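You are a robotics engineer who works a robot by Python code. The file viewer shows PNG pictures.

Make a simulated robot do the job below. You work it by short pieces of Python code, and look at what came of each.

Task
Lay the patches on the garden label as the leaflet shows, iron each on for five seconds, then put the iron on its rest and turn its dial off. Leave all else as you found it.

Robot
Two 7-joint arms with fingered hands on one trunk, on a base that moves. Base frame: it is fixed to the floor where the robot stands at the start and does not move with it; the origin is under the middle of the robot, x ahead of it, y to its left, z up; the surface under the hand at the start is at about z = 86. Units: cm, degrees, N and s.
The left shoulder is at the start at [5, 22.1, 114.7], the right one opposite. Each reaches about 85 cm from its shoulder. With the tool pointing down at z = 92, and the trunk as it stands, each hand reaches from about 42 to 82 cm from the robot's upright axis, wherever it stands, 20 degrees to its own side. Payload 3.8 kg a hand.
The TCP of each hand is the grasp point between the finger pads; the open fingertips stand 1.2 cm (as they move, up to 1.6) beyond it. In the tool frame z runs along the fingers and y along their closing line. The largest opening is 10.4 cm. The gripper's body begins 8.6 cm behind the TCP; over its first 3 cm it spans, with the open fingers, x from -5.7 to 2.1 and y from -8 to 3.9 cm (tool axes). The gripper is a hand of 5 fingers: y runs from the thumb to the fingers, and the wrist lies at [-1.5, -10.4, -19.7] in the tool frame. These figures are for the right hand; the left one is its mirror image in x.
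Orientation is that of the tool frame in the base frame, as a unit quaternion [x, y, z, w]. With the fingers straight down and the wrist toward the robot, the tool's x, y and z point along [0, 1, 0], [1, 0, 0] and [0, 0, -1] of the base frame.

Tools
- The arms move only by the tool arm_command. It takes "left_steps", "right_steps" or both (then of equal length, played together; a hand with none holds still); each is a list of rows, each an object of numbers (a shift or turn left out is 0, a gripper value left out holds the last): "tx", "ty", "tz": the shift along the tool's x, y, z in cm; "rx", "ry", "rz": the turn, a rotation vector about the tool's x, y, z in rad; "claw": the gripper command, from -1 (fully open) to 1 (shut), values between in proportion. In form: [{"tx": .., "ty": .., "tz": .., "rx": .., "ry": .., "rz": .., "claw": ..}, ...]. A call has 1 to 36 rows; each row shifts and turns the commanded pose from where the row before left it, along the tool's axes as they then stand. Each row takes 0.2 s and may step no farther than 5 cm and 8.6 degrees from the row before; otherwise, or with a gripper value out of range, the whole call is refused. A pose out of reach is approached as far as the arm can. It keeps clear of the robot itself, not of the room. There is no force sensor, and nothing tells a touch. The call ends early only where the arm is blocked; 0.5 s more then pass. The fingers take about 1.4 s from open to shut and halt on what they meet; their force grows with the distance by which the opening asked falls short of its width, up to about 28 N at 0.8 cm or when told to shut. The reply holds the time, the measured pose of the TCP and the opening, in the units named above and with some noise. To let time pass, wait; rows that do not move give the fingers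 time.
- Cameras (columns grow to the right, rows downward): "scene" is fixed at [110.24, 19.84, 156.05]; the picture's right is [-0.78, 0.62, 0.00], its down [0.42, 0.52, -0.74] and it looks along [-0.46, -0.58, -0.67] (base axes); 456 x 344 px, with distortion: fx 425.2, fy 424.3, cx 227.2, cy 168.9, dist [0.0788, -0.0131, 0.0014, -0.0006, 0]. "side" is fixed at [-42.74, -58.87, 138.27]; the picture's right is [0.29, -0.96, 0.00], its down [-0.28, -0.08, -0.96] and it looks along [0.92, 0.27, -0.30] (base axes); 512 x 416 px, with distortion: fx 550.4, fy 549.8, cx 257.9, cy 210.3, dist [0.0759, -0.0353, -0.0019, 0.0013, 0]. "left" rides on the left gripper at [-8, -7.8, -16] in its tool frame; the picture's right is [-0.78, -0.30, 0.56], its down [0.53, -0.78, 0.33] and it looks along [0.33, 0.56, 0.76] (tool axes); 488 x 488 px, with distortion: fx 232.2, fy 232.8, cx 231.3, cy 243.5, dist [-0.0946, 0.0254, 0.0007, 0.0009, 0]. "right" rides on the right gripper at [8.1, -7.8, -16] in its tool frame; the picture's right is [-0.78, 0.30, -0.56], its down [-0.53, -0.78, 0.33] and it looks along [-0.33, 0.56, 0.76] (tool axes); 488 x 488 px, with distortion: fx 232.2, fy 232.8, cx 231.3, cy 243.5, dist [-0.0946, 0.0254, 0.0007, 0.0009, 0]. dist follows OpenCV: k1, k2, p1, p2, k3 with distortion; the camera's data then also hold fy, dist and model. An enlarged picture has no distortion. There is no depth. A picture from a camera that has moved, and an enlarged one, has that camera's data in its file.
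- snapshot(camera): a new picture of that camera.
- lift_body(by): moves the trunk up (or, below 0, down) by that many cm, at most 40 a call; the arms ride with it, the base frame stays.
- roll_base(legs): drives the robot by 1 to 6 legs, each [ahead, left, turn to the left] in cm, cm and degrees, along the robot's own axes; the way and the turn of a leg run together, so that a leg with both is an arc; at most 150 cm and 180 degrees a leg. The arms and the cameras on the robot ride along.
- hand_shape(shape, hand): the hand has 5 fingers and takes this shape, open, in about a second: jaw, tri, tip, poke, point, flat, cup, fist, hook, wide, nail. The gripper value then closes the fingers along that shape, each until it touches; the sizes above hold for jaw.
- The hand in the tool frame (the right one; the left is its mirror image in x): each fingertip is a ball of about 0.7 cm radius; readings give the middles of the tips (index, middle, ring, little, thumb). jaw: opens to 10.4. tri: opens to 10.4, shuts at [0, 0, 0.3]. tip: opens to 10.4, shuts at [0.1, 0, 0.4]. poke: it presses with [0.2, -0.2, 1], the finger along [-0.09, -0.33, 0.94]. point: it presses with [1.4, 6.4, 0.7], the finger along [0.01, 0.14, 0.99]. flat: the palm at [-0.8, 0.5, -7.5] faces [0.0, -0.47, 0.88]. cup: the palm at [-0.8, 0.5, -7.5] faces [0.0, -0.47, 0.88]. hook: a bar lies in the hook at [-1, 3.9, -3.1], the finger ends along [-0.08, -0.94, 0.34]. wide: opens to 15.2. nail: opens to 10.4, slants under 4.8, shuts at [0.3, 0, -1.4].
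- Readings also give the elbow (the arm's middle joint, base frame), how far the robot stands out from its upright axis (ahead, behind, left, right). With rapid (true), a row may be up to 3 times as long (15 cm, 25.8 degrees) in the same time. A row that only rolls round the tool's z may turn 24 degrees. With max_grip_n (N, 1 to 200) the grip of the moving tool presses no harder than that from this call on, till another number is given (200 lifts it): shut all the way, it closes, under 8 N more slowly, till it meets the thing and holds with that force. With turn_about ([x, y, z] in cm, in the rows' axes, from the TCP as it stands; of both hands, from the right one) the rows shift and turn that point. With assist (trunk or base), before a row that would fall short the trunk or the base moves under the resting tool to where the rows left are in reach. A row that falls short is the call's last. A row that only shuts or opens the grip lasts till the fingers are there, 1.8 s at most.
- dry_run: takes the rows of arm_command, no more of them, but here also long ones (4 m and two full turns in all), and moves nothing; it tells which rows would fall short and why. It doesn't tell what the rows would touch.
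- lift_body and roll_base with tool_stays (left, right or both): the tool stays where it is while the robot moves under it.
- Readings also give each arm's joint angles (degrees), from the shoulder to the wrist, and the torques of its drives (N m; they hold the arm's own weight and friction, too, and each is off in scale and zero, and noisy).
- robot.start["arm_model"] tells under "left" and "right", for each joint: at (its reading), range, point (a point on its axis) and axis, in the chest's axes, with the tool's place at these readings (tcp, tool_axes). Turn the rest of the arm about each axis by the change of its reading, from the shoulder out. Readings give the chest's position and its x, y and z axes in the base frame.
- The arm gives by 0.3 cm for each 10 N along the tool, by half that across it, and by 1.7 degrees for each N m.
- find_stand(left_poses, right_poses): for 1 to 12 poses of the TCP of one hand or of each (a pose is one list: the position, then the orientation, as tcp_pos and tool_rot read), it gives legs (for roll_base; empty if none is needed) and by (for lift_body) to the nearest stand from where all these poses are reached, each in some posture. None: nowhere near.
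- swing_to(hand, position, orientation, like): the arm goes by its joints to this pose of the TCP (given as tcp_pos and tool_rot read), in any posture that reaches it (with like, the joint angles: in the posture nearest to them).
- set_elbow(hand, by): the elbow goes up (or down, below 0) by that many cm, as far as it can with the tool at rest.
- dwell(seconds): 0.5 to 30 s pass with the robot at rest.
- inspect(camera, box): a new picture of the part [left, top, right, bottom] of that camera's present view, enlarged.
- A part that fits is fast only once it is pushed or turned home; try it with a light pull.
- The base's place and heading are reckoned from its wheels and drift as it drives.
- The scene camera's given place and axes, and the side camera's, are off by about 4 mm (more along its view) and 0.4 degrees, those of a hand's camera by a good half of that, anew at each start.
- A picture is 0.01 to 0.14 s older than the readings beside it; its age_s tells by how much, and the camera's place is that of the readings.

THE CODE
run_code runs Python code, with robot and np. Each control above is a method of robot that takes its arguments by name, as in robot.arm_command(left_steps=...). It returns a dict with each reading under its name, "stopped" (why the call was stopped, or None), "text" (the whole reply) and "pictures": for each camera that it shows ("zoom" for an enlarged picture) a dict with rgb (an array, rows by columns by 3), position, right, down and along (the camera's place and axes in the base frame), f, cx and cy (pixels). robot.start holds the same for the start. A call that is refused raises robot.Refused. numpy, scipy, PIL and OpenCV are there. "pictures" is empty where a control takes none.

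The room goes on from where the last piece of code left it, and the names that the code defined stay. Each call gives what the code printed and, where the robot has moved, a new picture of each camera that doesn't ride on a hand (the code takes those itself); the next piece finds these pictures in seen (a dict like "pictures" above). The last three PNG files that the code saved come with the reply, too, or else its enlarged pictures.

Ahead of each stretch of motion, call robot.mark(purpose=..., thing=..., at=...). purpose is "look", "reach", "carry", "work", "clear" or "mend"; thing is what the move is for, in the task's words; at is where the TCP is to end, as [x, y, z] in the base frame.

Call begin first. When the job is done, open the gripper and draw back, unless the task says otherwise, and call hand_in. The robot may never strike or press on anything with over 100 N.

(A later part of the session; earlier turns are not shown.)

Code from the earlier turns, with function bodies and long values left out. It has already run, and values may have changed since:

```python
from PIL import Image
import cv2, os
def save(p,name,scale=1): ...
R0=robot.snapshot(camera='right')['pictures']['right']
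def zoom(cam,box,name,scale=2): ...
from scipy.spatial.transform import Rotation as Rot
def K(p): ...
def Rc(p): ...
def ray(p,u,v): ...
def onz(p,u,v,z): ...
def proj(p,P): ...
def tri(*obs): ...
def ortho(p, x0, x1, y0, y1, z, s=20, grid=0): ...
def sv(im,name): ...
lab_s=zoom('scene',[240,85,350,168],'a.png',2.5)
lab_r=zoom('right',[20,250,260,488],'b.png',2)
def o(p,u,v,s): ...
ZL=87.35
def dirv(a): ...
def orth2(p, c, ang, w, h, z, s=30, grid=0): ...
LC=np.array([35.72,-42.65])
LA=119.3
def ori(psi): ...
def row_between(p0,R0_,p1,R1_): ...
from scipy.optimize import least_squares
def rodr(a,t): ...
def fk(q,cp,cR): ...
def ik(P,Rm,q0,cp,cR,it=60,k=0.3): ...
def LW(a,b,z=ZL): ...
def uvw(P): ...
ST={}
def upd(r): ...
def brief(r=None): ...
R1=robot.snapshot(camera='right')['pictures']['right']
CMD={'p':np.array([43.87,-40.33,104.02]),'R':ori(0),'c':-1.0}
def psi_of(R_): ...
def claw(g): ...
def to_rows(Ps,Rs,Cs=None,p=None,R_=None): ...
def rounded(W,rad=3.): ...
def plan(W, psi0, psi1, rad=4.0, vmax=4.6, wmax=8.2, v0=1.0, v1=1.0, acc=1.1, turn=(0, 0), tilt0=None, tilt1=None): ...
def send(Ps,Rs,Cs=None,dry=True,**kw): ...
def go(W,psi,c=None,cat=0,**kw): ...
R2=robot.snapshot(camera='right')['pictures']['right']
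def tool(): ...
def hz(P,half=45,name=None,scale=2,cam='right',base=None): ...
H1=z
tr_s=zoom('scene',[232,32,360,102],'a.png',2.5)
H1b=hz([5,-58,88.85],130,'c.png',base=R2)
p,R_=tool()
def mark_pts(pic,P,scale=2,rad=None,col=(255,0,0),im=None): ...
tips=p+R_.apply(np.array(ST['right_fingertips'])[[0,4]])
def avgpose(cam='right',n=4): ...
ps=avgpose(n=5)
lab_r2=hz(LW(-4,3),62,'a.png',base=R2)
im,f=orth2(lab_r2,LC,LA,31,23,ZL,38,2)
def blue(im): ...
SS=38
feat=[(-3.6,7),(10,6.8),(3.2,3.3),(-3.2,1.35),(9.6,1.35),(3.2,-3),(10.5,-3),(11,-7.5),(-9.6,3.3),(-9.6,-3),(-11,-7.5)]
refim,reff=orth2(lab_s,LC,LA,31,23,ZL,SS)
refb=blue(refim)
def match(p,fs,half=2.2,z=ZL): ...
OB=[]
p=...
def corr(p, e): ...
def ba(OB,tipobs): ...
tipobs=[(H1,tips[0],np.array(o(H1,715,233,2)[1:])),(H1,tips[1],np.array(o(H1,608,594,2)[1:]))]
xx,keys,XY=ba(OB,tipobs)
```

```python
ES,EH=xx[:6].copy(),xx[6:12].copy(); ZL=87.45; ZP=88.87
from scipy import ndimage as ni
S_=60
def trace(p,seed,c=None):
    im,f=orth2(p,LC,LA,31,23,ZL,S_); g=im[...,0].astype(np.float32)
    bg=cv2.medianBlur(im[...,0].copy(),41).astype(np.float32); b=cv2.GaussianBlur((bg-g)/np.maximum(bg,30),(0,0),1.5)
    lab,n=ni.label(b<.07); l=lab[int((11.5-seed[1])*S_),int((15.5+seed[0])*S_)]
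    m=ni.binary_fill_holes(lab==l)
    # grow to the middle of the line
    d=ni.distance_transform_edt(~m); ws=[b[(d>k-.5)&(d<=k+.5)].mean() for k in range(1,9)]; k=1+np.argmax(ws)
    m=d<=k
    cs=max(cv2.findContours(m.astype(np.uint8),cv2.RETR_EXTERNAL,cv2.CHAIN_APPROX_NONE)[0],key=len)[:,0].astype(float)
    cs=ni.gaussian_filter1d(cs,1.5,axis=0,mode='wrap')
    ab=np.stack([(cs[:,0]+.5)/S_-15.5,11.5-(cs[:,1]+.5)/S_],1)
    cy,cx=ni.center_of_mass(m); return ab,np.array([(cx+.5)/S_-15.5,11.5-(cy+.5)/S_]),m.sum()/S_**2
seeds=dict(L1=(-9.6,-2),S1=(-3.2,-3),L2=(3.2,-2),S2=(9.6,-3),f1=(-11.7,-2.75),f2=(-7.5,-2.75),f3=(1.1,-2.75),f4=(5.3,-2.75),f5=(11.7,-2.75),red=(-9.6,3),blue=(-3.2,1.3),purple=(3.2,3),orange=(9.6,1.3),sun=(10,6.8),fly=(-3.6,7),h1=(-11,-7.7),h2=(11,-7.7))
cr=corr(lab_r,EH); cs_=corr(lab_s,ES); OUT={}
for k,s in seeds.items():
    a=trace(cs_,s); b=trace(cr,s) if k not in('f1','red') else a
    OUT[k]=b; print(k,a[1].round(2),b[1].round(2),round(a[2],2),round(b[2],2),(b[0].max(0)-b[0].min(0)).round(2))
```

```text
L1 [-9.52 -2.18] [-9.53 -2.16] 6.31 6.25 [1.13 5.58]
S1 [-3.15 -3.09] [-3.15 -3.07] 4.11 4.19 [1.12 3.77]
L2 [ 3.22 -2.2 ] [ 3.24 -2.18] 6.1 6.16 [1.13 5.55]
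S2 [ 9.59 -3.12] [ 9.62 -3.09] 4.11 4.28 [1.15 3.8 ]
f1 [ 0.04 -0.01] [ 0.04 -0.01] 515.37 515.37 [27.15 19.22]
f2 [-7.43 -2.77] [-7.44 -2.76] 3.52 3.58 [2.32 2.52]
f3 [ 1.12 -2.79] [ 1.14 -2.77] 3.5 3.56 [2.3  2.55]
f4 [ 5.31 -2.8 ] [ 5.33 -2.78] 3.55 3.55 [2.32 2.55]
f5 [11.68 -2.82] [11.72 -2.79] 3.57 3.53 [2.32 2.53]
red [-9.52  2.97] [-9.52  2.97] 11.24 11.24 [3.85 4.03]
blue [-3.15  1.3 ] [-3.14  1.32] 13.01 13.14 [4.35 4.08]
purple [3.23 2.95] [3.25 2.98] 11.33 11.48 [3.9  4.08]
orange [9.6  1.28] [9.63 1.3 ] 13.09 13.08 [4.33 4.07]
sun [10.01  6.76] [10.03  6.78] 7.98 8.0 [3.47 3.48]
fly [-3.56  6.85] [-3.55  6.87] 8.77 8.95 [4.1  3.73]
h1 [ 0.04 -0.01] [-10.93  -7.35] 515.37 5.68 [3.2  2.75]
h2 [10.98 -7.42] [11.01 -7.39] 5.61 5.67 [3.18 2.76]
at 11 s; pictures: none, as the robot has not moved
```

```python
def rot2(a): a=np.radians(a); return np.array([[np.cos(a),-np.sin(a)],[np.sin(a),np.cos(a)]])
def resamp(c,n=160):
    c=np.vstack([c,c[:1]]); d=np.r_[0,np.cumsum(np.linalg.norm(np.diff(c,axis=0),axis=1))]; s=np.linspace(0,d[-1],n,endpoint=False)
    return np.stack([np.interp(s,d,c[:,k]) for k in (0,1)],1)
def inset(c,w):
    m=np.zeros((800,800),np.uint8); cv2.fillPoly(m,[np.round(c*100+400).astype(np.int32)],1)
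    d=ni.distance_transform_edt(m) if w>0 else -ni.distance_transform_edt(1-m)
    m2=(d>w*100).astype(np.uint8)
    return resamp((max(cv2.findContours(m2,cv2.RETR_EXTERNAL,cv2.CHAIN_APPROX_NONE)[0],key=len)[:,0]-400)/100.)
def paxis(c):
    c=resamp(c,400); c=c-c.mean(0); w,v=np.linalg.eigh(c.T@c); return np.degrees(np.arctan2(v[1,1],v[0,1]))%180
print([round(paxis(OUT[k][0]),1) for k in ('f2','f3','f4','f5','L1','L2','S1','S2')])
TP={}
for t,k in dict(long='L2',short='S2',tulip='purple',flower='orange',sun='sun',fly='fly',heart='h2').items(): TP[t]=resamp(OUT[k][0]-OUT[k][1])
TP['leaf']=resamp(OUT['f4'][0]-OUT['f4'][1])@rot2(90-paxis(OUT['f4'][0])).T
TI={t:inset(c,.17) for t,c in TP.items()}
TG={}
for k,t in dict(L1='long',L2='long',S1='short',S2='short',f1='leaf',f2='leaf',f3='leaf',f4='leaf',f5='leaf',red='tulip',purple='tulip',blue='flower',orange='flower',sun='sun',fly='fly',h1='heart',h2='heart').items():
    ab=OUT[k][1] if k!='f1' else np.array([-11.63,-2.75])
    TG[k]=dict(t=t,c=LW(*ab,ZL)[:2],th=119.2+({'f1':40,'f3':40,'f2':-40,'f4':-40,'f5':-40}.get(k,0)))
def place2(T,c,th): return T@rot2(th-90).T+np.array(c)[:2]
def ridge(im,kind):
    f=im.astype(np.float32)
    g=f[...,0] if kind=='line' else f.max(2)
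    g=cv2.GaussianBlur(g,(0,0),.8); cl=cv2.morphologyEx(g,cv2.MORPH_CLOSE,cv2.getStructuringElement(cv2.MORPH_ELLIPSE,(9,9) if kind!='line' else (13,13)))
    r=np.clip((cl-g)/np.maximum(cl,30),0,.25)
    sat=(f.max(2)-f.min(2))/np.maximum(f.max(2),1)
    if kind=='line': r*=cl>110
    else: r*=cv2.blur(sat,(5,5))>.2
    return cv2.GaussianBlur(r,(0,0),1.5)
def fit(p,t,c,th,z,kind='patch',dr=.7,da=12,s=60,W=9,scale=1.):
    im,f=orth2(p,c,90,W,W,z,s); Rg=ridge(im,kind); T=(TI[t] if kind=='patch' else TP[t])*scale
    def px(Q): return np.stack([(Q[...,0]-c[0])*s+W*s/2-.5,-(Q[...,1]-c[1])*s+W*s/2-.5],-1)
    best=(-1,)
    g=np.arange(-dr,dr+1e-6,.04); G=np.stack(np.meshgrid(g,g),-1).reshape(-1,1,2)
    for a in np.arange(-da,da+1e-6,1.5):
        U=np.clip(np.round(px(place2(T,c,th+a)[None]+G)).astype(int),0,W*s-1); sc=Rg[U[...,1],U[...,0]].mean(1); i=sc.argmax()
        if sc[i]>best[0]: best=(sc[i],G[i,0,0],G[i,0,1],a)
    from scipy.optimize import minimize
    def cost(x):
        U=px(place2(T,np.array(c[:2])+x[:2],th+x[2]*30)); return -ni.map_coordinates(Rg,[U[:,1],U[:,0]],order=1).mean()
    x0=np.array([best[1],best[2],best[3]/30]); r=minimize(cost,x0,method='Nelder-Mead',options=dict(initial_simplex=np.vstack([x0,x0+.03*np.eye(3)]),xatol=1e-3,fatol=1e-6))
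    cc=np.array(c[:2])+r.x[:2]; tt=th+r.x[2]*30
    im=im.copy()
    for q in px(place2(T,cc,tt))[::2]: cv2.circle(im,(int(round(q[0])),int(round(q[1]))),1,(255,255,255) if kind=='patch' else (255,0,0),-1)
    return cc,tt,-r.fun,im
def tile(ims,n=3):
    ims=list(ims); h,w=ims[0].shape[:2]
    while len(ims)%n: ims.append(np.zeros_like(ims[0]))
    return np.vstack([np.hstack(ims[i:i+n]) for i in range(0,len(ims),n)])
trc=corr(tr_s,ES)
PA={}
for k,(t,u,v,z) in dict(sA=('short',923,509,ZP),sB=('short',349,490,ZP),lA=('long',977,363,ZP),lB=('long',806,334,ZP),fA=('leaf',951,435,ZP),fB=('leaf',176,460,ZP),fC=('leaf',304,261,ZP),fD=('leaf',627,564,88.0),fE=('leaf',348,348,88.0),
   orange=('flower',896,592,ZP),blue=('flower',620,377,ZP),purple=('tulip',772,402,ZP),red=('tulip',390,413,ZP),sun=('sun',742,478,ZP),fly=('fly',472,277,ZP),hA=('heart',526,523,ZP),hB=('heart',430,353,ZP)).items():
    PA[k]=dict(t=t,c=onz(*o(trc,u,v,2.5),z)[:2],th=-58.7,z=z)
PA['fD']['th']=-140; PA['fly']['th']=-70
ims=[]
for k,p in (('sA',H1),('lA',H1b),('lB',H1b),('fA',H1b),('purple',H1b),('blue',H1b)):
    P=PA[k]; c,th,sc,im=fit(corr(p,EH),P['t'],P['c'],P['th'],ZP,W=7); print(k,P['c'].round(2),c.round(2),round(th,1),round(sc,3)); ims.append(im); P['c']=c;P['th']=th
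sv(tile(ims),'a.png')
im,f=orth2(trc,[15,-63],-60.7,26,36,ZP,30,2); sv(im,'b.png')
```

```text
[np.float64(48.5), np.float64(131.2), np.float64(48.7), np.float64(48.5), np.float64(89.9), np.float64(90.0), np.float64(90.0), np.float64(89.9)]
sA [ 10.21 -51.94] [ 10.11 -51.64] -58.6 0.175
lA [  0.42 -57.86] [  0.35 -57.85] -58.6 0.173
lB [  3.72 -63.3 ] [  3.66 -63.29] -58.5 0.157
fA [  5.38 -54.84] [  5.29 -54.84] -58.6 0.134
purple [  8.64 -60.47] [  8.32 -60.01] -64.8 0.065
blue [ 11.65 -65.21] [ 11.61 -65.21] -58.8 0.036
at 11 s; pictures: a.png, b.png
```

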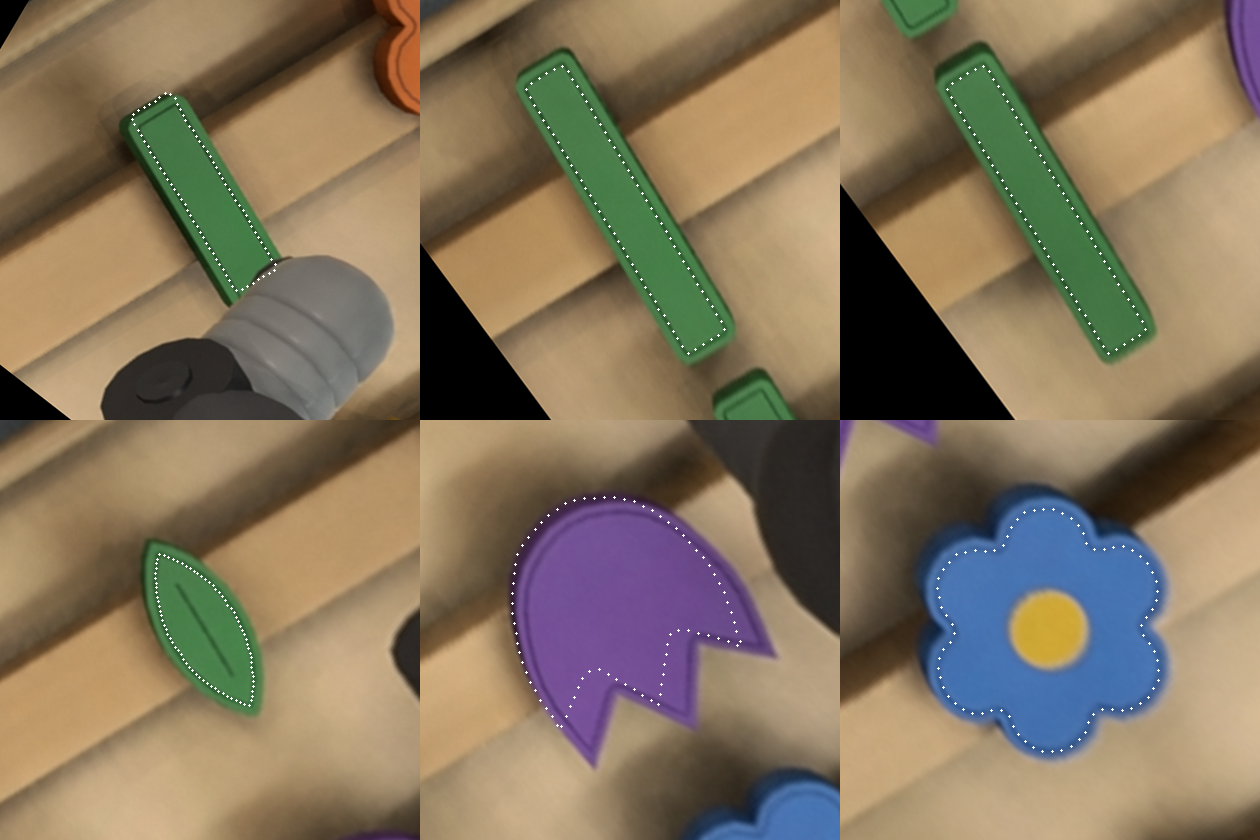

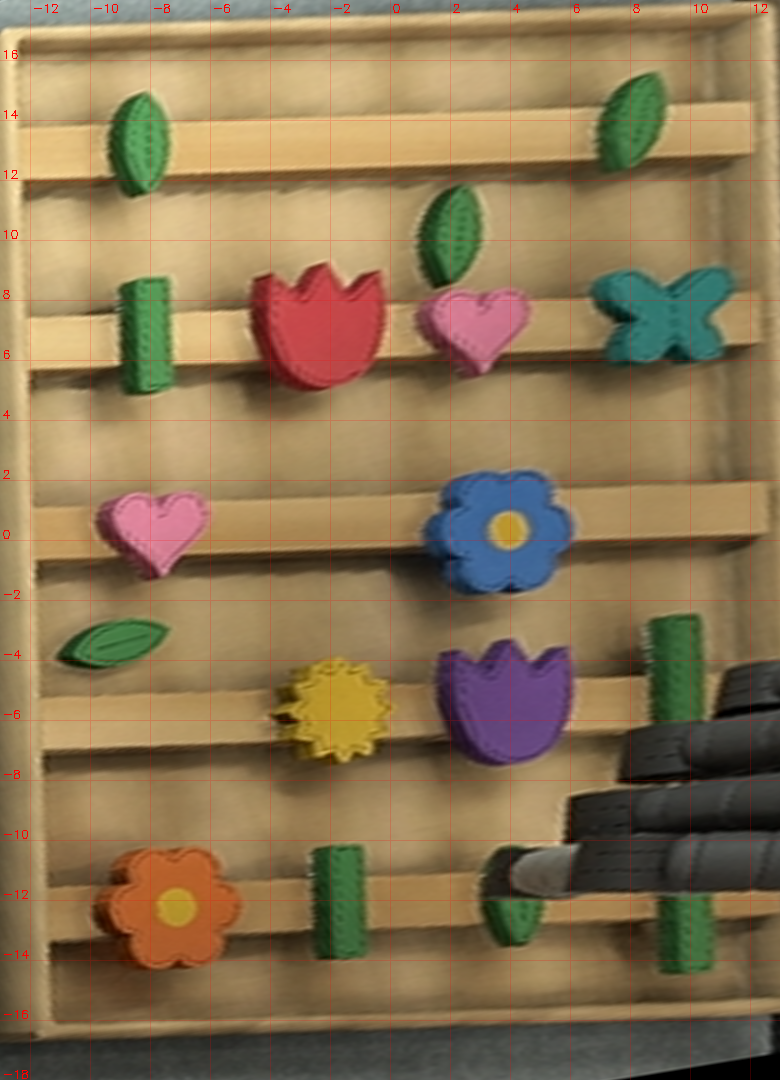

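```python
for k in ('f1','f3'): TG[k]['th']=119.2+41.3
for k in ('f2','f4','f5'): TG[k]['th']=119.2-41.4
HUE=dict(green=(62,22),orange=(10,5),blue=(107,10),purple=(136,12),red=(178,7),sun=(24,5),fly=(90,12),pink=(168,10))
def colof(k): return k if k in HUE else ('pink' if k[0]=='h' else 'green')
GATE=[None]
def cmask(im,col):
    h=cv2.cvtColor(cv2.GaussianBlur(im,(0,0),1),cv2.COLOR_RGB2HSV).astype(int); h0,w=HUE[col]
    d=np.abs((h[...,0]-h0+90)%180-90); return (d<=w)&(h[...,1]>{'orange':150,'sun':155,'pink':60,'red':120}.get(col,70))
def ridge(im,kind):
    f=im.astype(np.float32)
    g=f[...,0] if kind=='line' else f.max(2)
    g=cv2.GaussianBlur(g,(0,0),.8); cl=cv2.morphologyEx(g,cv2.MORPH_CLOSE,cv2.getStructuringElement(cv2.MORPH_ELLIPSE,(9,9) if kind!='line' else (13,13)))
    r=np.clip((cl-g)/np.maximum(cl,30),0,.2)
    if kind=='line': r*=(cl>130)&((f[...,2]-f[...,0])>-25)
    else: r*=ni.binary_erosion(ni.binary_closing(cmask(im,GATE[0]),iterations=3),iterations=5)
    return cv2.GaussianBlur(r,(0,0),1.5)
def fitp(p,k,c=None,th=None,z=None,**kw):
    P=PA[k]; GATE[0]=colof(k)
    return fit(p,P['t'],P['c'] if c is None else c,P['th'] if th is None else th,P['z'] if z is None else z,**kw)
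ims=[]
PA['purple']['th']=-58.6; PA['fC']['th']=-76; PA['fly']['th']=-58.6; PA['fE']['th']=-68;PA['fD']['th']=-135
for k,p in (('sA',H1),('orange',H1),('purple',H1b),('blue',H1b)):
    c,th,sc,im=fitp(corr(p,EH),k,W=7); print(k,PA[k]['c'].round(2),c.round(2),round(th,1),round(sc,3)); ims.append(im); PA[k]['c']=c;PA[k]['th']=th
sv(tile(ims,2),'a.png')
```

```text
sA [ 10.11 -51.64] [ 10.22 -51.83] -58.5 0.137
orange [ 15.2  -48.78] [ 15.17 -48.85] -58.8 0.074
purple [  8.32 -60.01] [  8.58 -60.25] -58.8 0.061
blue [ 11.61 -65.21] [ 11.61 -65.21] -58.8 0.035
at 11 s; pictures: a.png
```

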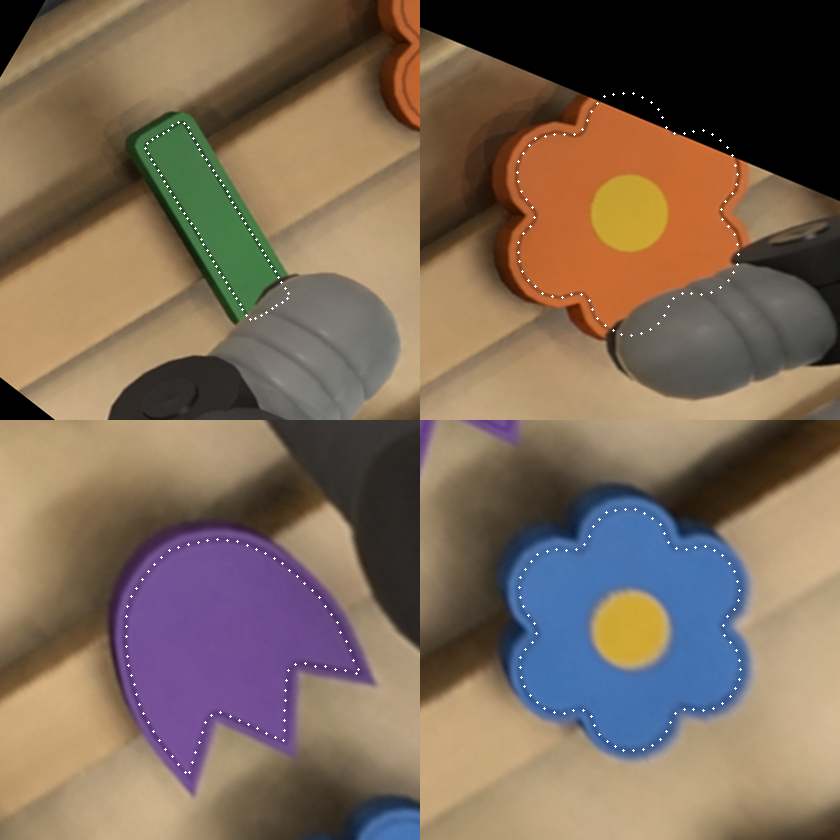

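```python
def tipmid(): return np.array(ST['right_fingertips'])[[0,4]].mean(0)
def tcp_for(c,psi,zball,tm=None):
    tm=tipmid() if tm is None else tm
    return np.r_[c[0],c[1],zball]-ori(psi).apply(tm)
P=tcp_for(PA['sA']['c'],31.5,88.47+.78); print(P)
go([P+[0,0,2.5],P],31.5,v1=.4,acc=.5); brief(); print(ST['right_fingertips'])
def tipsW():
    p,R_=tool(); return p+R_.apply(np.array(ST['right_fingertips'])[[0,4]])
H2=hz(tipsW().mean(0),40,'a.png'); print(H2['position'])
c,th,sc,im=fitp(corr(H2,EH),'sA',W=7); print(c,th,sc); sv(im,'b.png')
```

```text
[ 10.38829154 -51.99803328  87.83      ]
t 12.4 stop None pos [10.31, -51.95, 88.02] psi 31.3 z [ 0.005  0.004 -1.   ] gap 2.16 q [-45.0, 15.6, 60.6, 102.1, 83.0, -82.7, -84.6] elb [-17.03, -32.57, 111.11]
[[0.31, 1.83, -1.44], [-0.9, -0.34, -4.67], [-2.49, -0.73, -5.53], [-3.75, -0.84, -6.18], [0.21, -1.9, -1.51]]
[ -0.43 -49.24 103.82]
[ 10.24610963 -51.91163263] -58.7907617107161 0.15650703012943268
at 12 s; pictures: scene, side, a.png, b.png
```

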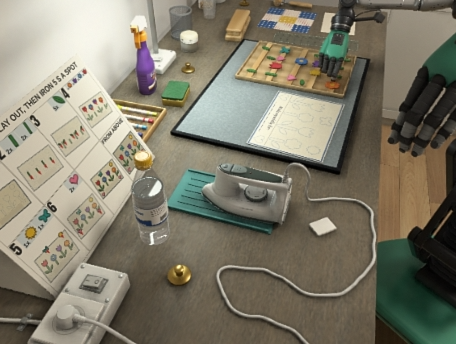

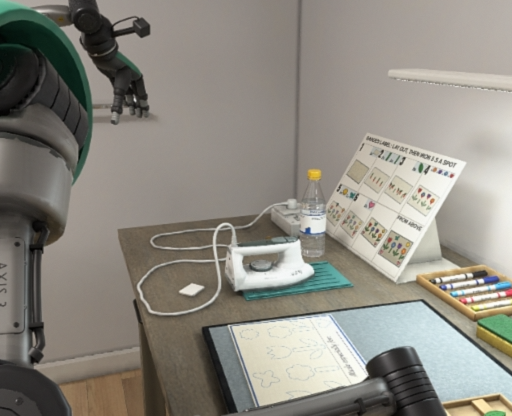

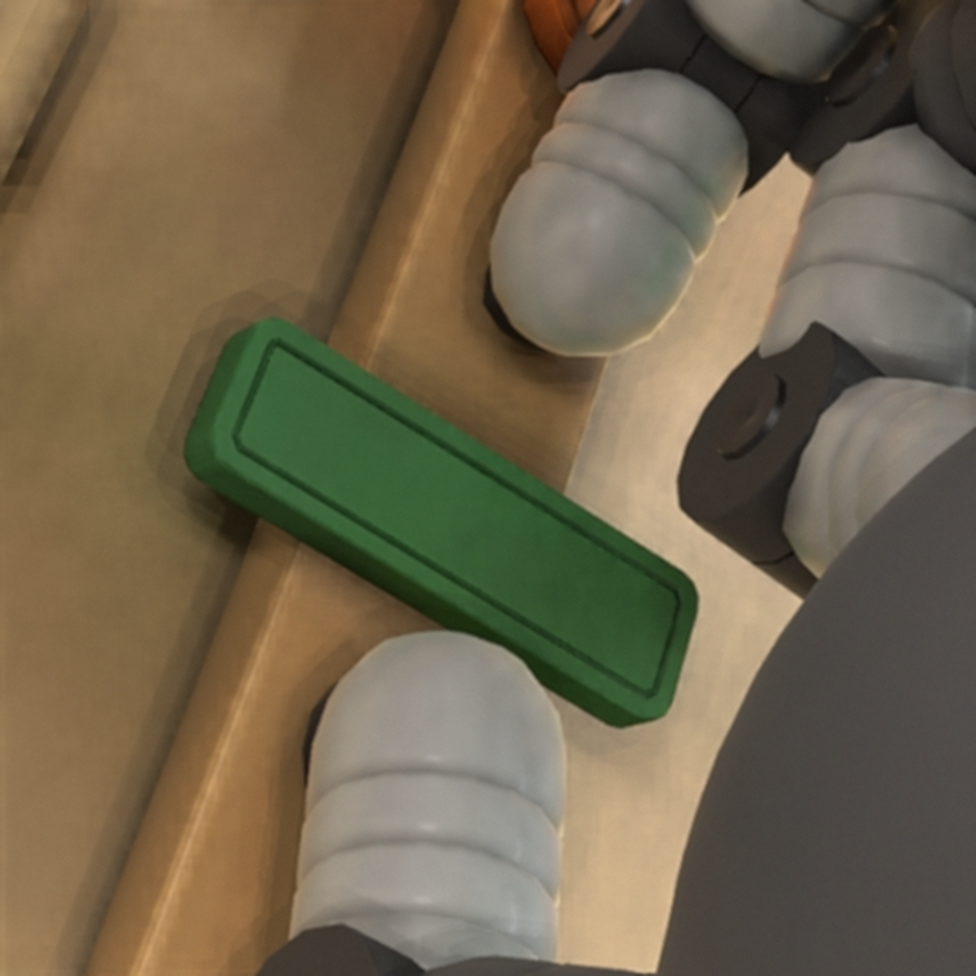

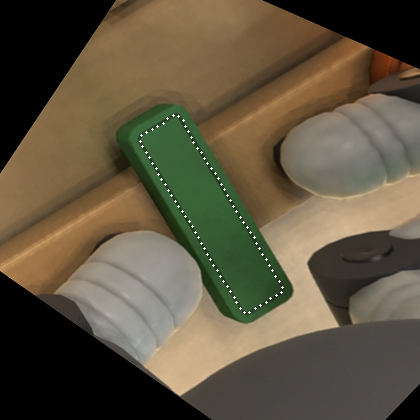

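```python
def grip(c,n=None):
    kw={} if n is None else dict(max_grip_n=n)
    r=upd(robot.arm_command(right_steps=[dict(claw=float(c))],**kw)); CMD['c']=c; return r
grip(1,5); brief(); print(ST['right_fingertips'])
H3=hz(tipsW().mean(0),40,'a.png'); print(H3['position'])
c,th,sc,im=fitp(corr(H3,EH),'sA',W=7); print(c,th,sc); sv(im,'b.png')
```

```text
t 13.5 stop None pos [10.37, -51.96, 88.07] psi 31.3 z [ 0.004  0.003 -1.   ] gap 0.74 q [-45.0, 15.6, 60.5, 102.2, 82.9, -82.6, -84.5] elb [-17.03, -32.57, 111.11]
[[0.4, 0.88, -1.43], [-0.9, -0.34, -4.67], [-2.49, -0.73, -5.53], [-3.65, -0.76, -6.18], [0.16, -1.42, -1.47]]
[ -0.48 -49.23 103.83]
[ 10.16511007 -51.84462223] -57.64175483285367 0.11761339008808136
at 14 s; pictures: scene, side, a.png, b.png
```

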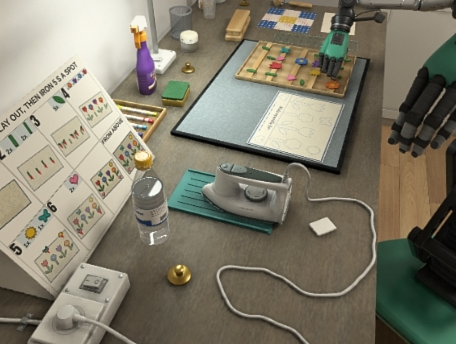

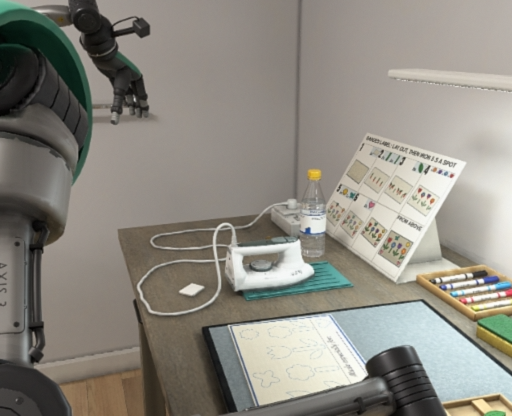

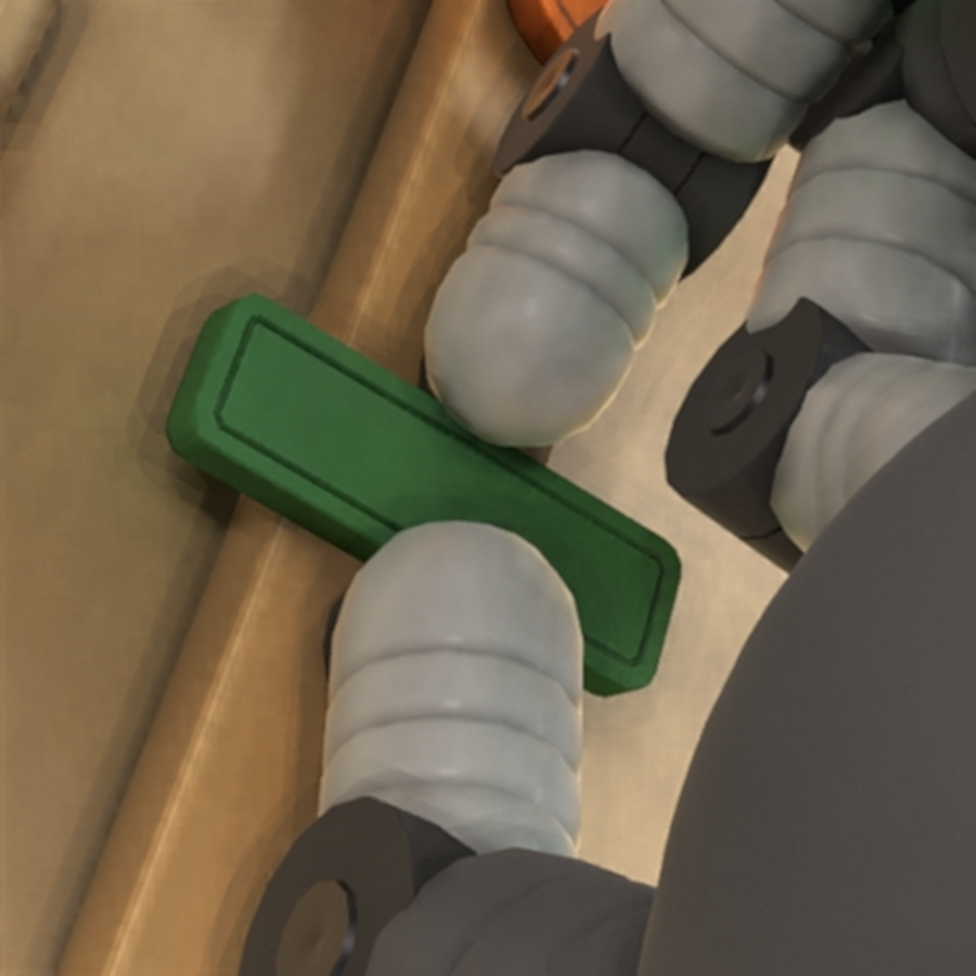

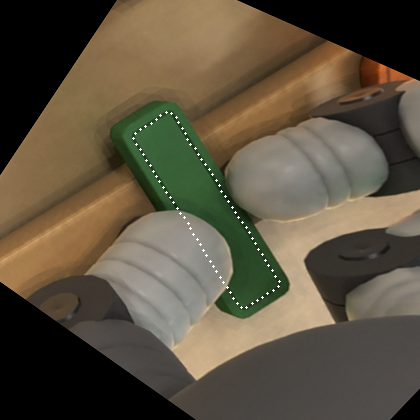

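```python
def inhand(pic,k,z=None,pose=None,guess=None,**kw):
    # patch pose in the hand: centre in tool axes, angle to the heading
    p,R_=pose or campose(pic)
    g=guess or HOLD
    cw=p+R_.apply(g['c']); zz=cw[2] if z is None else z
    c,th,sc,im=fitp(corr(pic,EH),k,c=cw[:2],th=psi_of(R_)+g['a'],z=zz,**kw)
    return dict(c=R_.inv().apply(np.r_[c,zz]-p),a=th-psi_of(R_),sc=sc),im
MT=np.array([8.03,-7.8,-15.9])
_M=np.array([[-0.78,0.30,-0.56],[-0.53,-0.78,0.33],[-0.33,0.56,0.76]])
MR=Rc(R0)@ori(0).as_matrix()   # camera axes in tool axes
def campose(pic):
    R_=Rot.from_matrix(Rc(pic).T@MR); return np.array(pic['position'])-R_.apply(MT),R_
for pic in (R0,R1,H1,H2,H3):
    p,R_=campose(pic); print(p.round(2),round(psi_of(R_),2),R_.as_matrix()[:,2].round(4))
p,R_=campose(H3); HOLD=dict(c=R_.inv().apply(np.r_[c,ZP]-p),a=th-psi_of(R_)); print(HOLD)
robot.mark(purpose='carry',thing='short stem patch',at=list(np.r_[TG['S2']['c'],86.9]))
go([CMD['p']+[0,0,2.4]],31.5,vmax=.8,v0=.8,v1=.8); brief(); print(ST['right_fingertips'])
H4=hz(tipsW().mean(0),40,'a.png')
h,im=inhand(H4,'sA',W=7); print(h); sv(im,'b.png')
```

```text
[ 43.93 -40.27 103.99] -0.0 [-0. -0. -1.]
[ 43.9  -40.27 103.97] -0.01 [-2.e-04 -0.e+00 -1.e+00]
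[ 10.5  -51.64  92.48] 31.44 [ 0.0034  0.0048 -1.    ]
[ 10.49 -52.01  87.97] 31.2 [ 0.0053  0.0035 -1.    ]
[ 10.43 -51.98  87.97] 31.33 [ 0.0044  0.0034 -1.    ]
{'c': array([ 0.25224819, -0.14886384, -0.90256988]), 'a': np.float64(-88.97337205760454)}
t 14.6 stop None pos [10.29, -51.94, 90.35] psi 31.3 z [ 0.002  0.003 -1.   ] gap 0.62 q [-46.3, 15.9, 62.7, 105.3, 84.2, -84.4, -81.9] elb [-17.69, -32.59, 111.98]
[[0.31, 0.85, -1.22], [-0.75, -0.29, -5.59], [-2.51, -0.62, -6.32], [-3.69, -0.74, -6.92], [0.22, -1.24, -1.52]]
{'c': array([ 0.2151135 , -0.11551116, -0.90244798]), 'a': np.float64(-88.81067590388061), 'sc': np.float64(0.10452798753976822)}
at 15 s; pictures: scene, side, a.png, b.png
```

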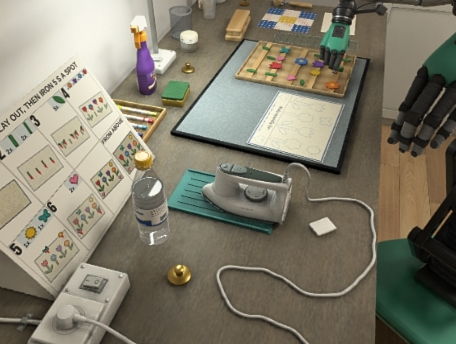

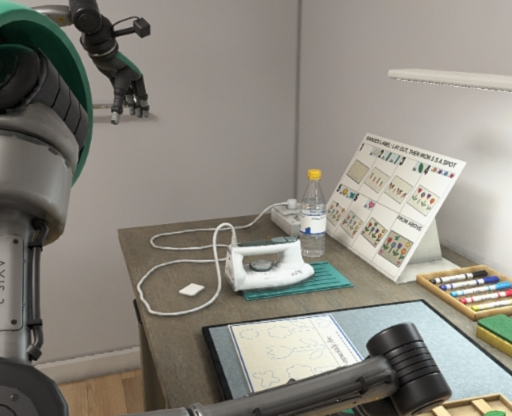

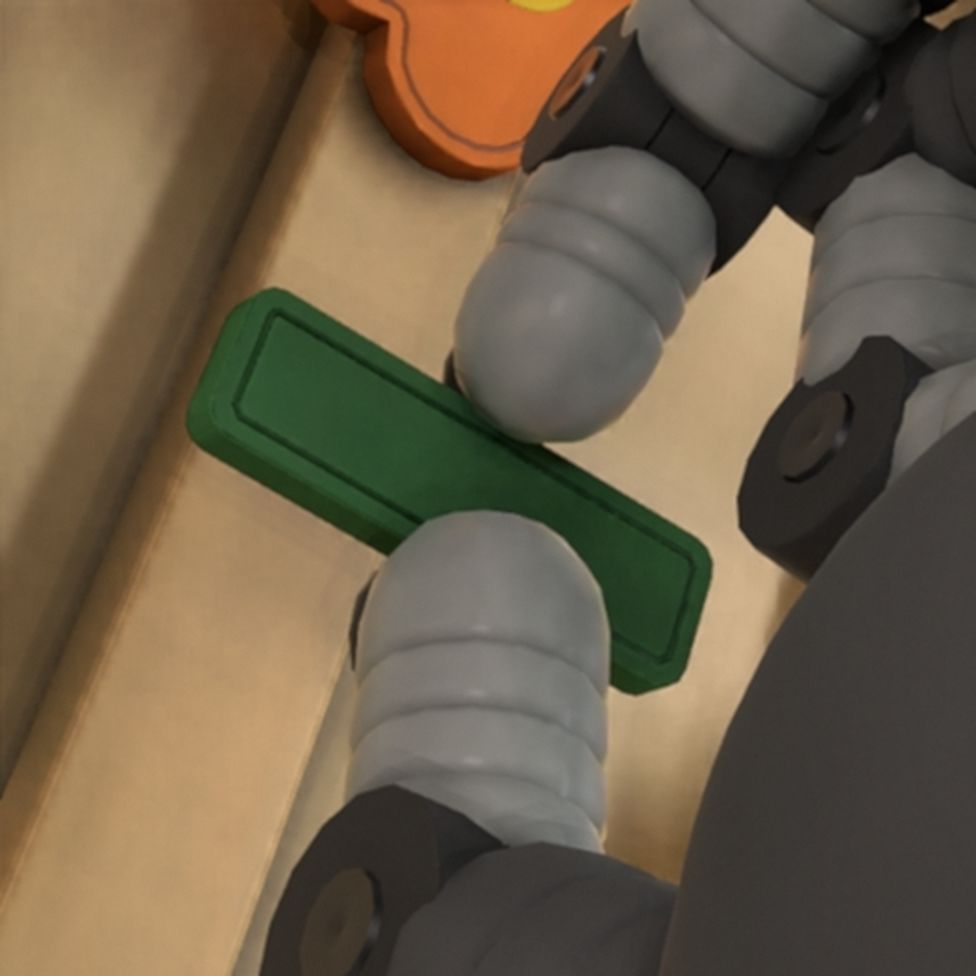

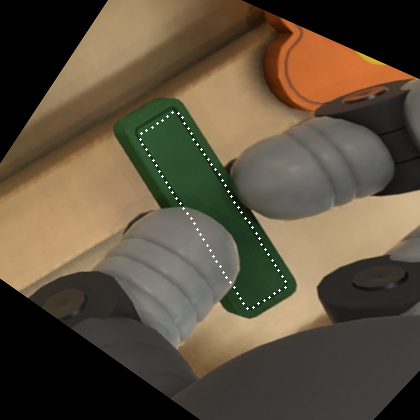

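```python
HOLD=h
def place_pose(tk,hold,near,sym=360):
    T=TG[tk]; psi=T['th']-hold['a']; psi=near+((psi-near+sym/2)%sym-sym/2)
    return np.r_[T['c'],ZL+.4]-ori(psi).apply(hold['c']),psi
P,psi=place_pose('S2',HOLD,30,180); print(P,psi)
go([np.r_[CMD['p'][:2]+[1,.4],92.5],P+[-1,-.3,5],P+[0,0,2.0]],psi,rad=6); brief(); print(ST['right_fingertips'])
H5=hz(np.vstack([tipsW().mean(0),np.r_[TG['S2']['c'],ZL]]),48,'a.png')
p,R_=campose(H5); print(p,psi_of(R_),CMD['p'])
h,im=inhand(H5,'sA',W=7); print(h)
c,th,sc,im2=fit(corr(H5,EH),'short',TG['S2']['c'],TG['S2']['th'],ZL,kind='line',W=7); print(c-TG['S2']['c'],th,sc)
sv(tile([im,im2],2),'b.png')
sd=hz(tipsW().mean(0),30,'c.png',cam='side')
```

```text
[ 45.82038325 -40.77059118  86.94755202] 28.01067590388061
t 17.5 stop None pos [45.72, -40.72, 88.93] psi 28.0 z [-0.    -0.004 -1.   ] gap 0.62 q [3.3, 33.6, 11.8, 86.9, 56.6, -68.0, -43.1] elb [5.53, -38.61, 107.73]
[[0.31, 0.85, -1.22], [-0.82, -0.38, -5.71], [-2.47, -0.59, -6.42], [-3.76, -0.52, -6.9], [0.22, -1.24, -1.52]]
[ 45.65915518 -40.89254254  88.97776128] 27.871172537580517 [ 45.82038325 -40.77059118  88.94755202]
{'c': array([ 0.37763899, -0.14506407, -0.90292444]), 'a': np.float64(-86.52941500623001), 'sc': np.float64(0.10170827060937881)}
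[-0.13584136 -0.10816453] 119.46697067565036 0.08589821308851242
at 17 s; pictures: scene, side, a.png, b.png, c.png
```

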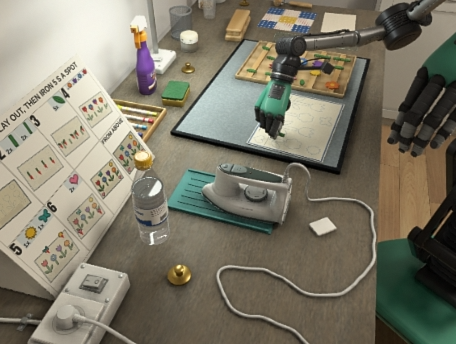

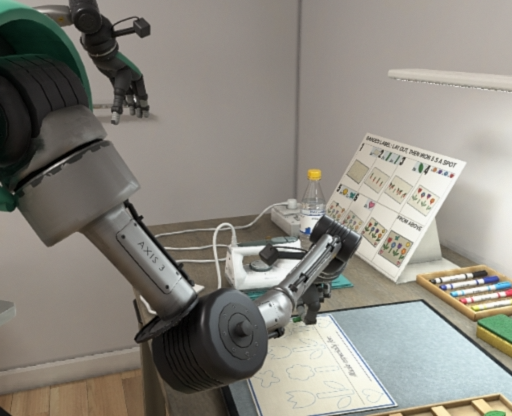

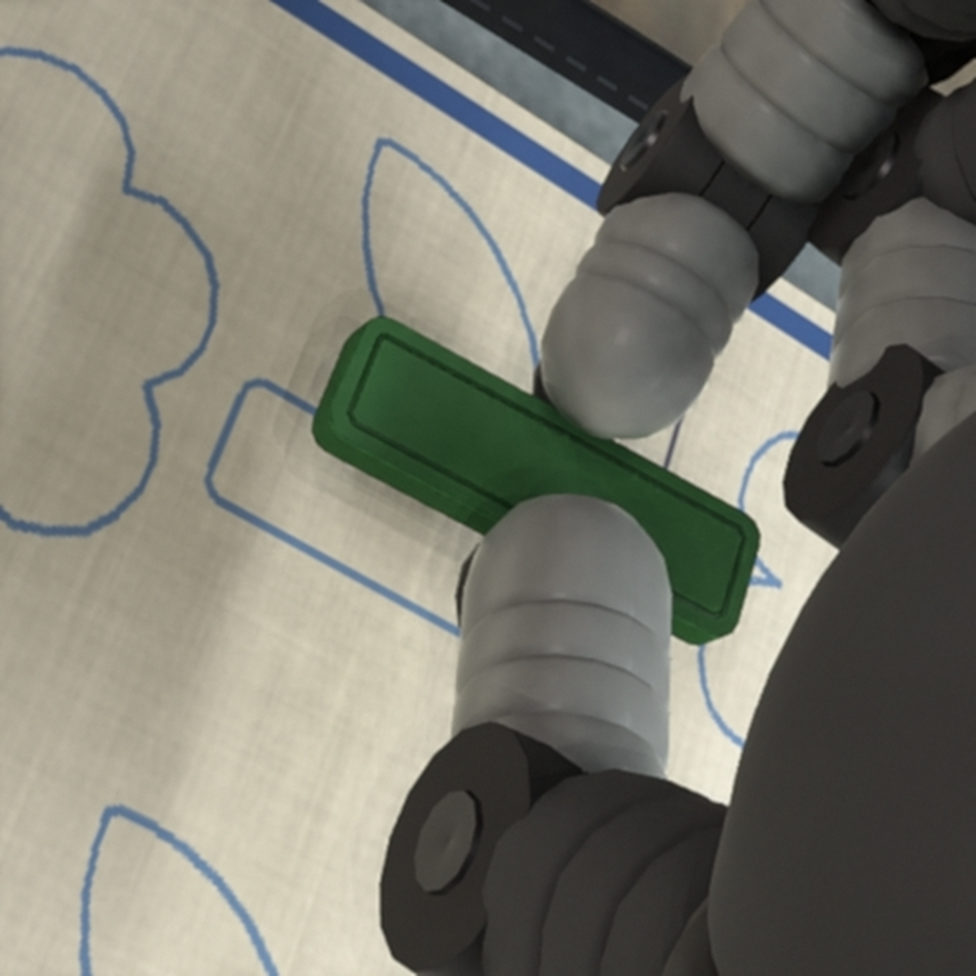

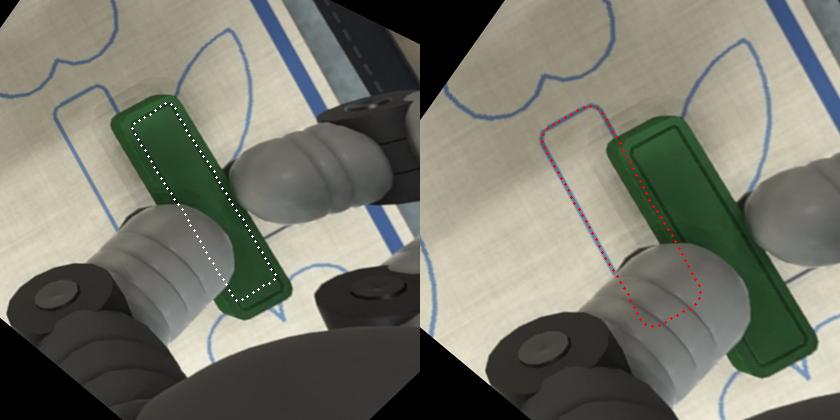

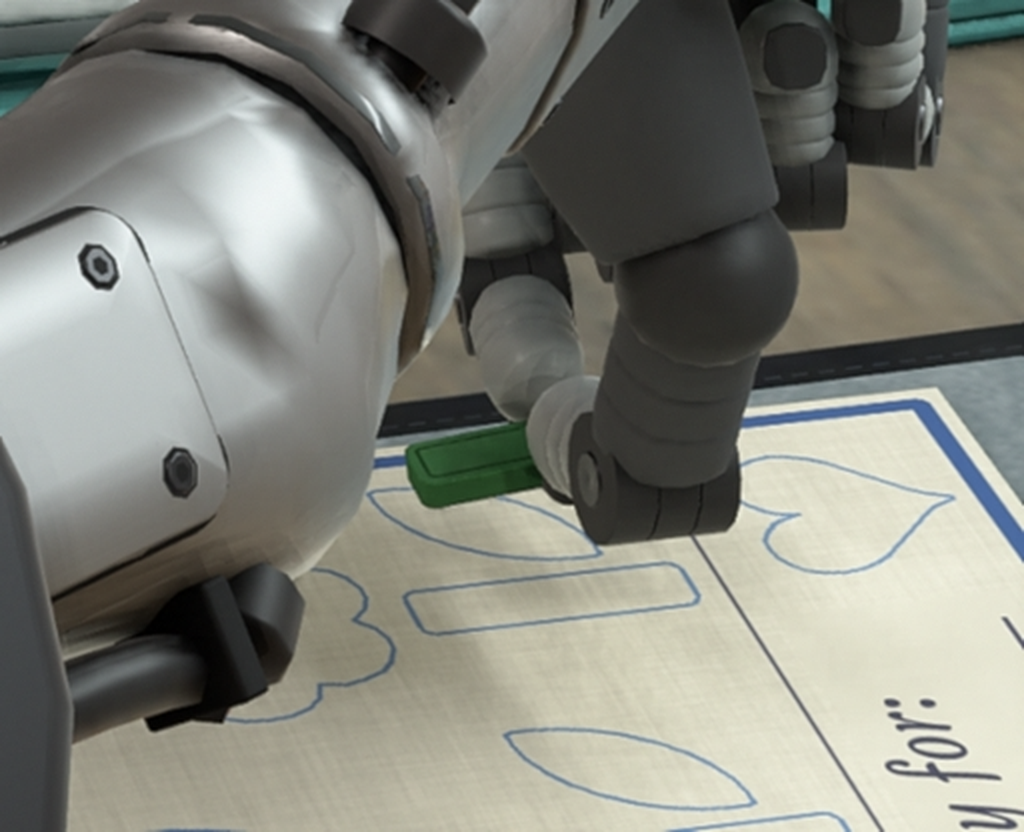

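```python
P=np.r_[CMD['p'][:2]+[.025,.012],86.98]
go([P],28.3,v0=.8,v1=.35,acc=.4); brief(); print(ST['right_fingertips'])
H6=hz(tipsW().mean(0),40,'a.png'); print(campose(H6)[0])
robot.mark(purpose='clear',thing='short stem patch',at=list(P+[0,0,3]))
grip(claw(2.0)); brief(); print(ST['right_fingertips'])
H7=hz(tipsW().mean(0),40,'b.png')
c,th,sc,im=fitp(corr(H7,EH),'sA',c=TG['S2']['c'],th=119.2,z=ZL+.4,W=7); print(c-TG['S2']['c'],th,sc)
c2,th2,sc2,im2=fit(corr(H7,EH),'leaf',TG['f5']['c'],TG['f5']['th'],ZL,kind='line',W=7); print(c2-TG['f5']['c'],th2,sc2)
sv(tile([im,im2],2),'c.png')
```

```text
t 18.6 stop None pos [45.74, -40.88, 87.07] psi 28.6 z [ 0.001 -0.003 -1.   ] gap 0.62 q [3.8, 32.8, 10.9, 83.6, 56.9, -65.9, -45.9] elb [5.61, -38.79, 107.46]
[[0.31, 0.85, -1.22], [-0.82, -0.38, -5.71], [-2.47, -0.59, -6.42], [-3.76, -0.52, -6.9], [0.22, -1.24, -1.52]]
[ 45.82006886 -40.73777377  87.05314279]
t 19.9 stop None pos [45.74, -40.86, 87.05] psi 28.4 z [ 0.002 -0.004 -1.   ] gap 1.97 q [3.8, 32.7, 10.8, 83.6, 56.9, -65.9, -45.9] elb [5.61, -38.79, 107.46]
[[0.26, 1.81, -1.23], [-0.82, -0.37, -4.75], [-2.47, -0.59, -5.67], [-3.63, -0.8, -6.31], [0.21, -1.81, -1.41]]
[-0.0063356   0.07974263] 119.41743230104973 0.1459493637084961
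[-0.00130467  0.03447521] 77.565879680634 0.11485537141561508
at 20 s; pictures: scene, side, a.png, b.png, c.png
```

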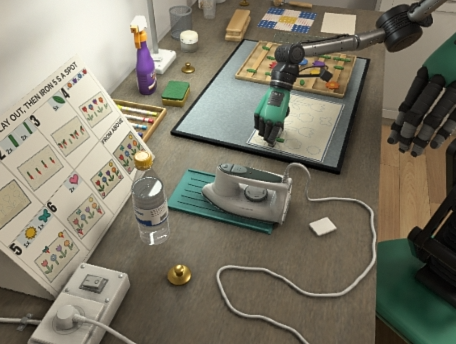

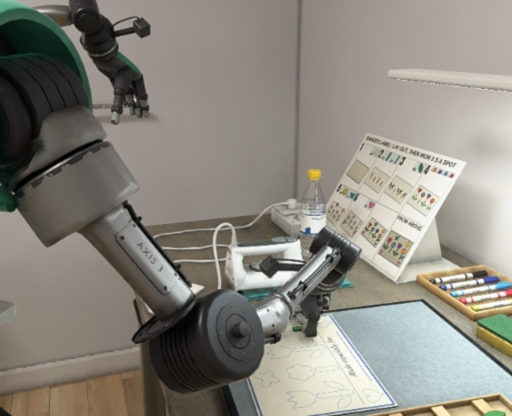

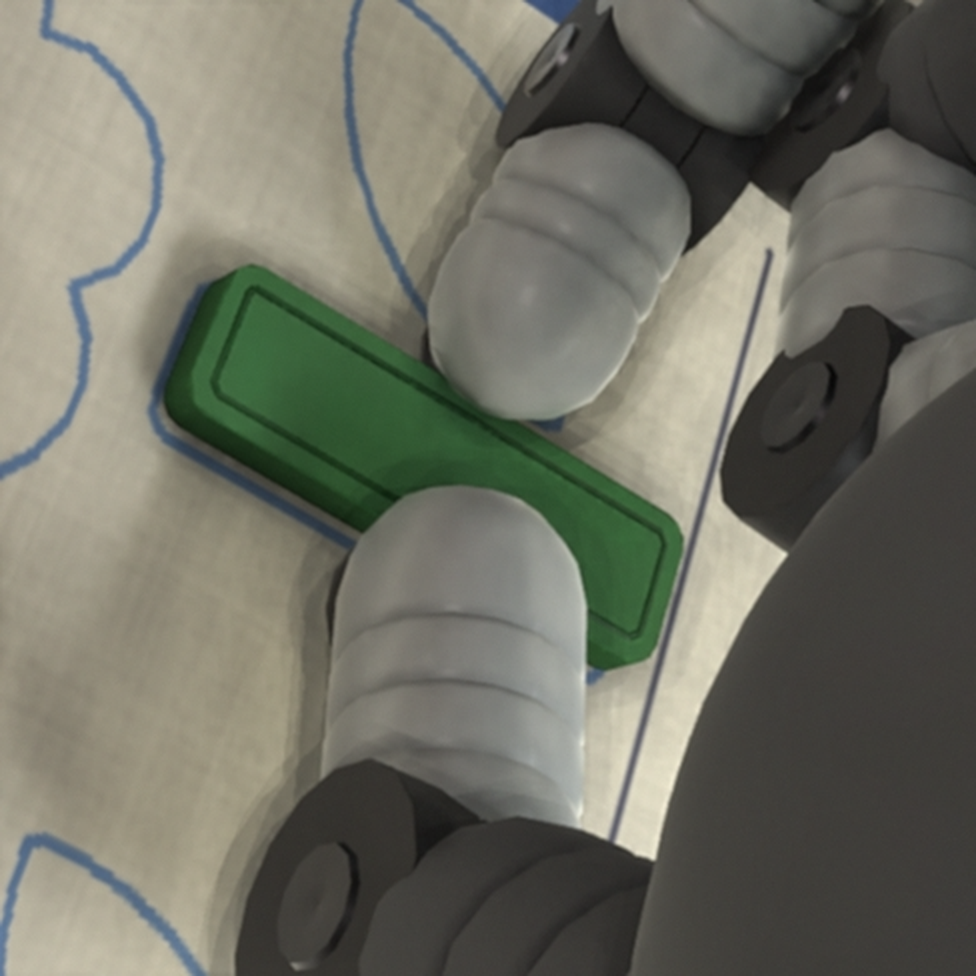

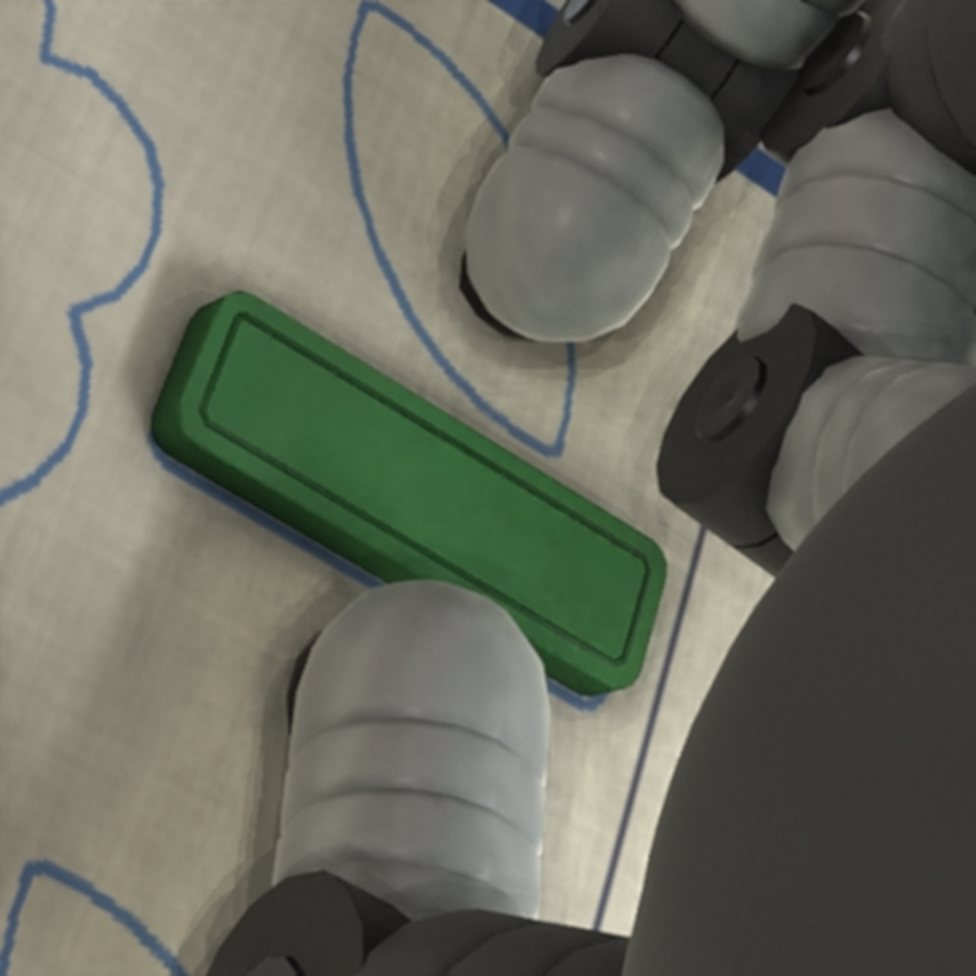

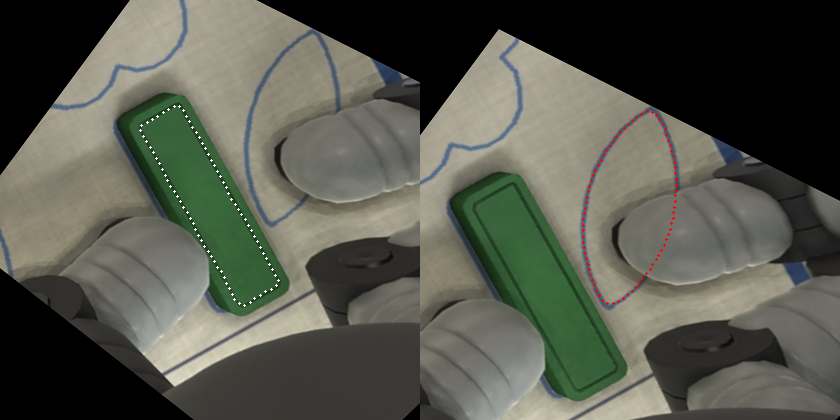

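```python
p,R_=campose(H5)
# side camera offset from the outline's corners
A1,_=tri(o(sd,951,497,2),o(H5,780,583,2)); print('heart tip',A1,_,LW(11,-9.05,ZL))
A2,_=tri(o(sd,368,494,2),o(H5,383,142,2)); print('leaf tip',A2,_)
for n,a,b in (('thumb IP cap',(588,480),(447,841)),('index DIP cap',(465,322),(644,140)),('stem near corner',(430,477),(347,417))):
    X,e=tri(o(sd,*a,2),o(H5,*b,2)); print(n,e,R_.inv().apply(X-p).round(2))
```

```text
heart tip [ 50.25960864 -44.75211106  86.58041583] [1.12, 1.12] [ 49.74167319 -45.15901995  87.45      ]
leaf tip [ 47.47450121 -37.96402405  87.71053275] [0.2, 0.2]
thumb IP cap [0.22, 0.22] [ 0.58 -3.42 -2.17]
index DIP cap [0.21, 0.21] [ 0.43  2.97 -1.13]
stem near corner [0.22, 0.22] [ 1.87 -0.56 -0.87]
at 20 s; pictures: none, as the robot has not moved
```

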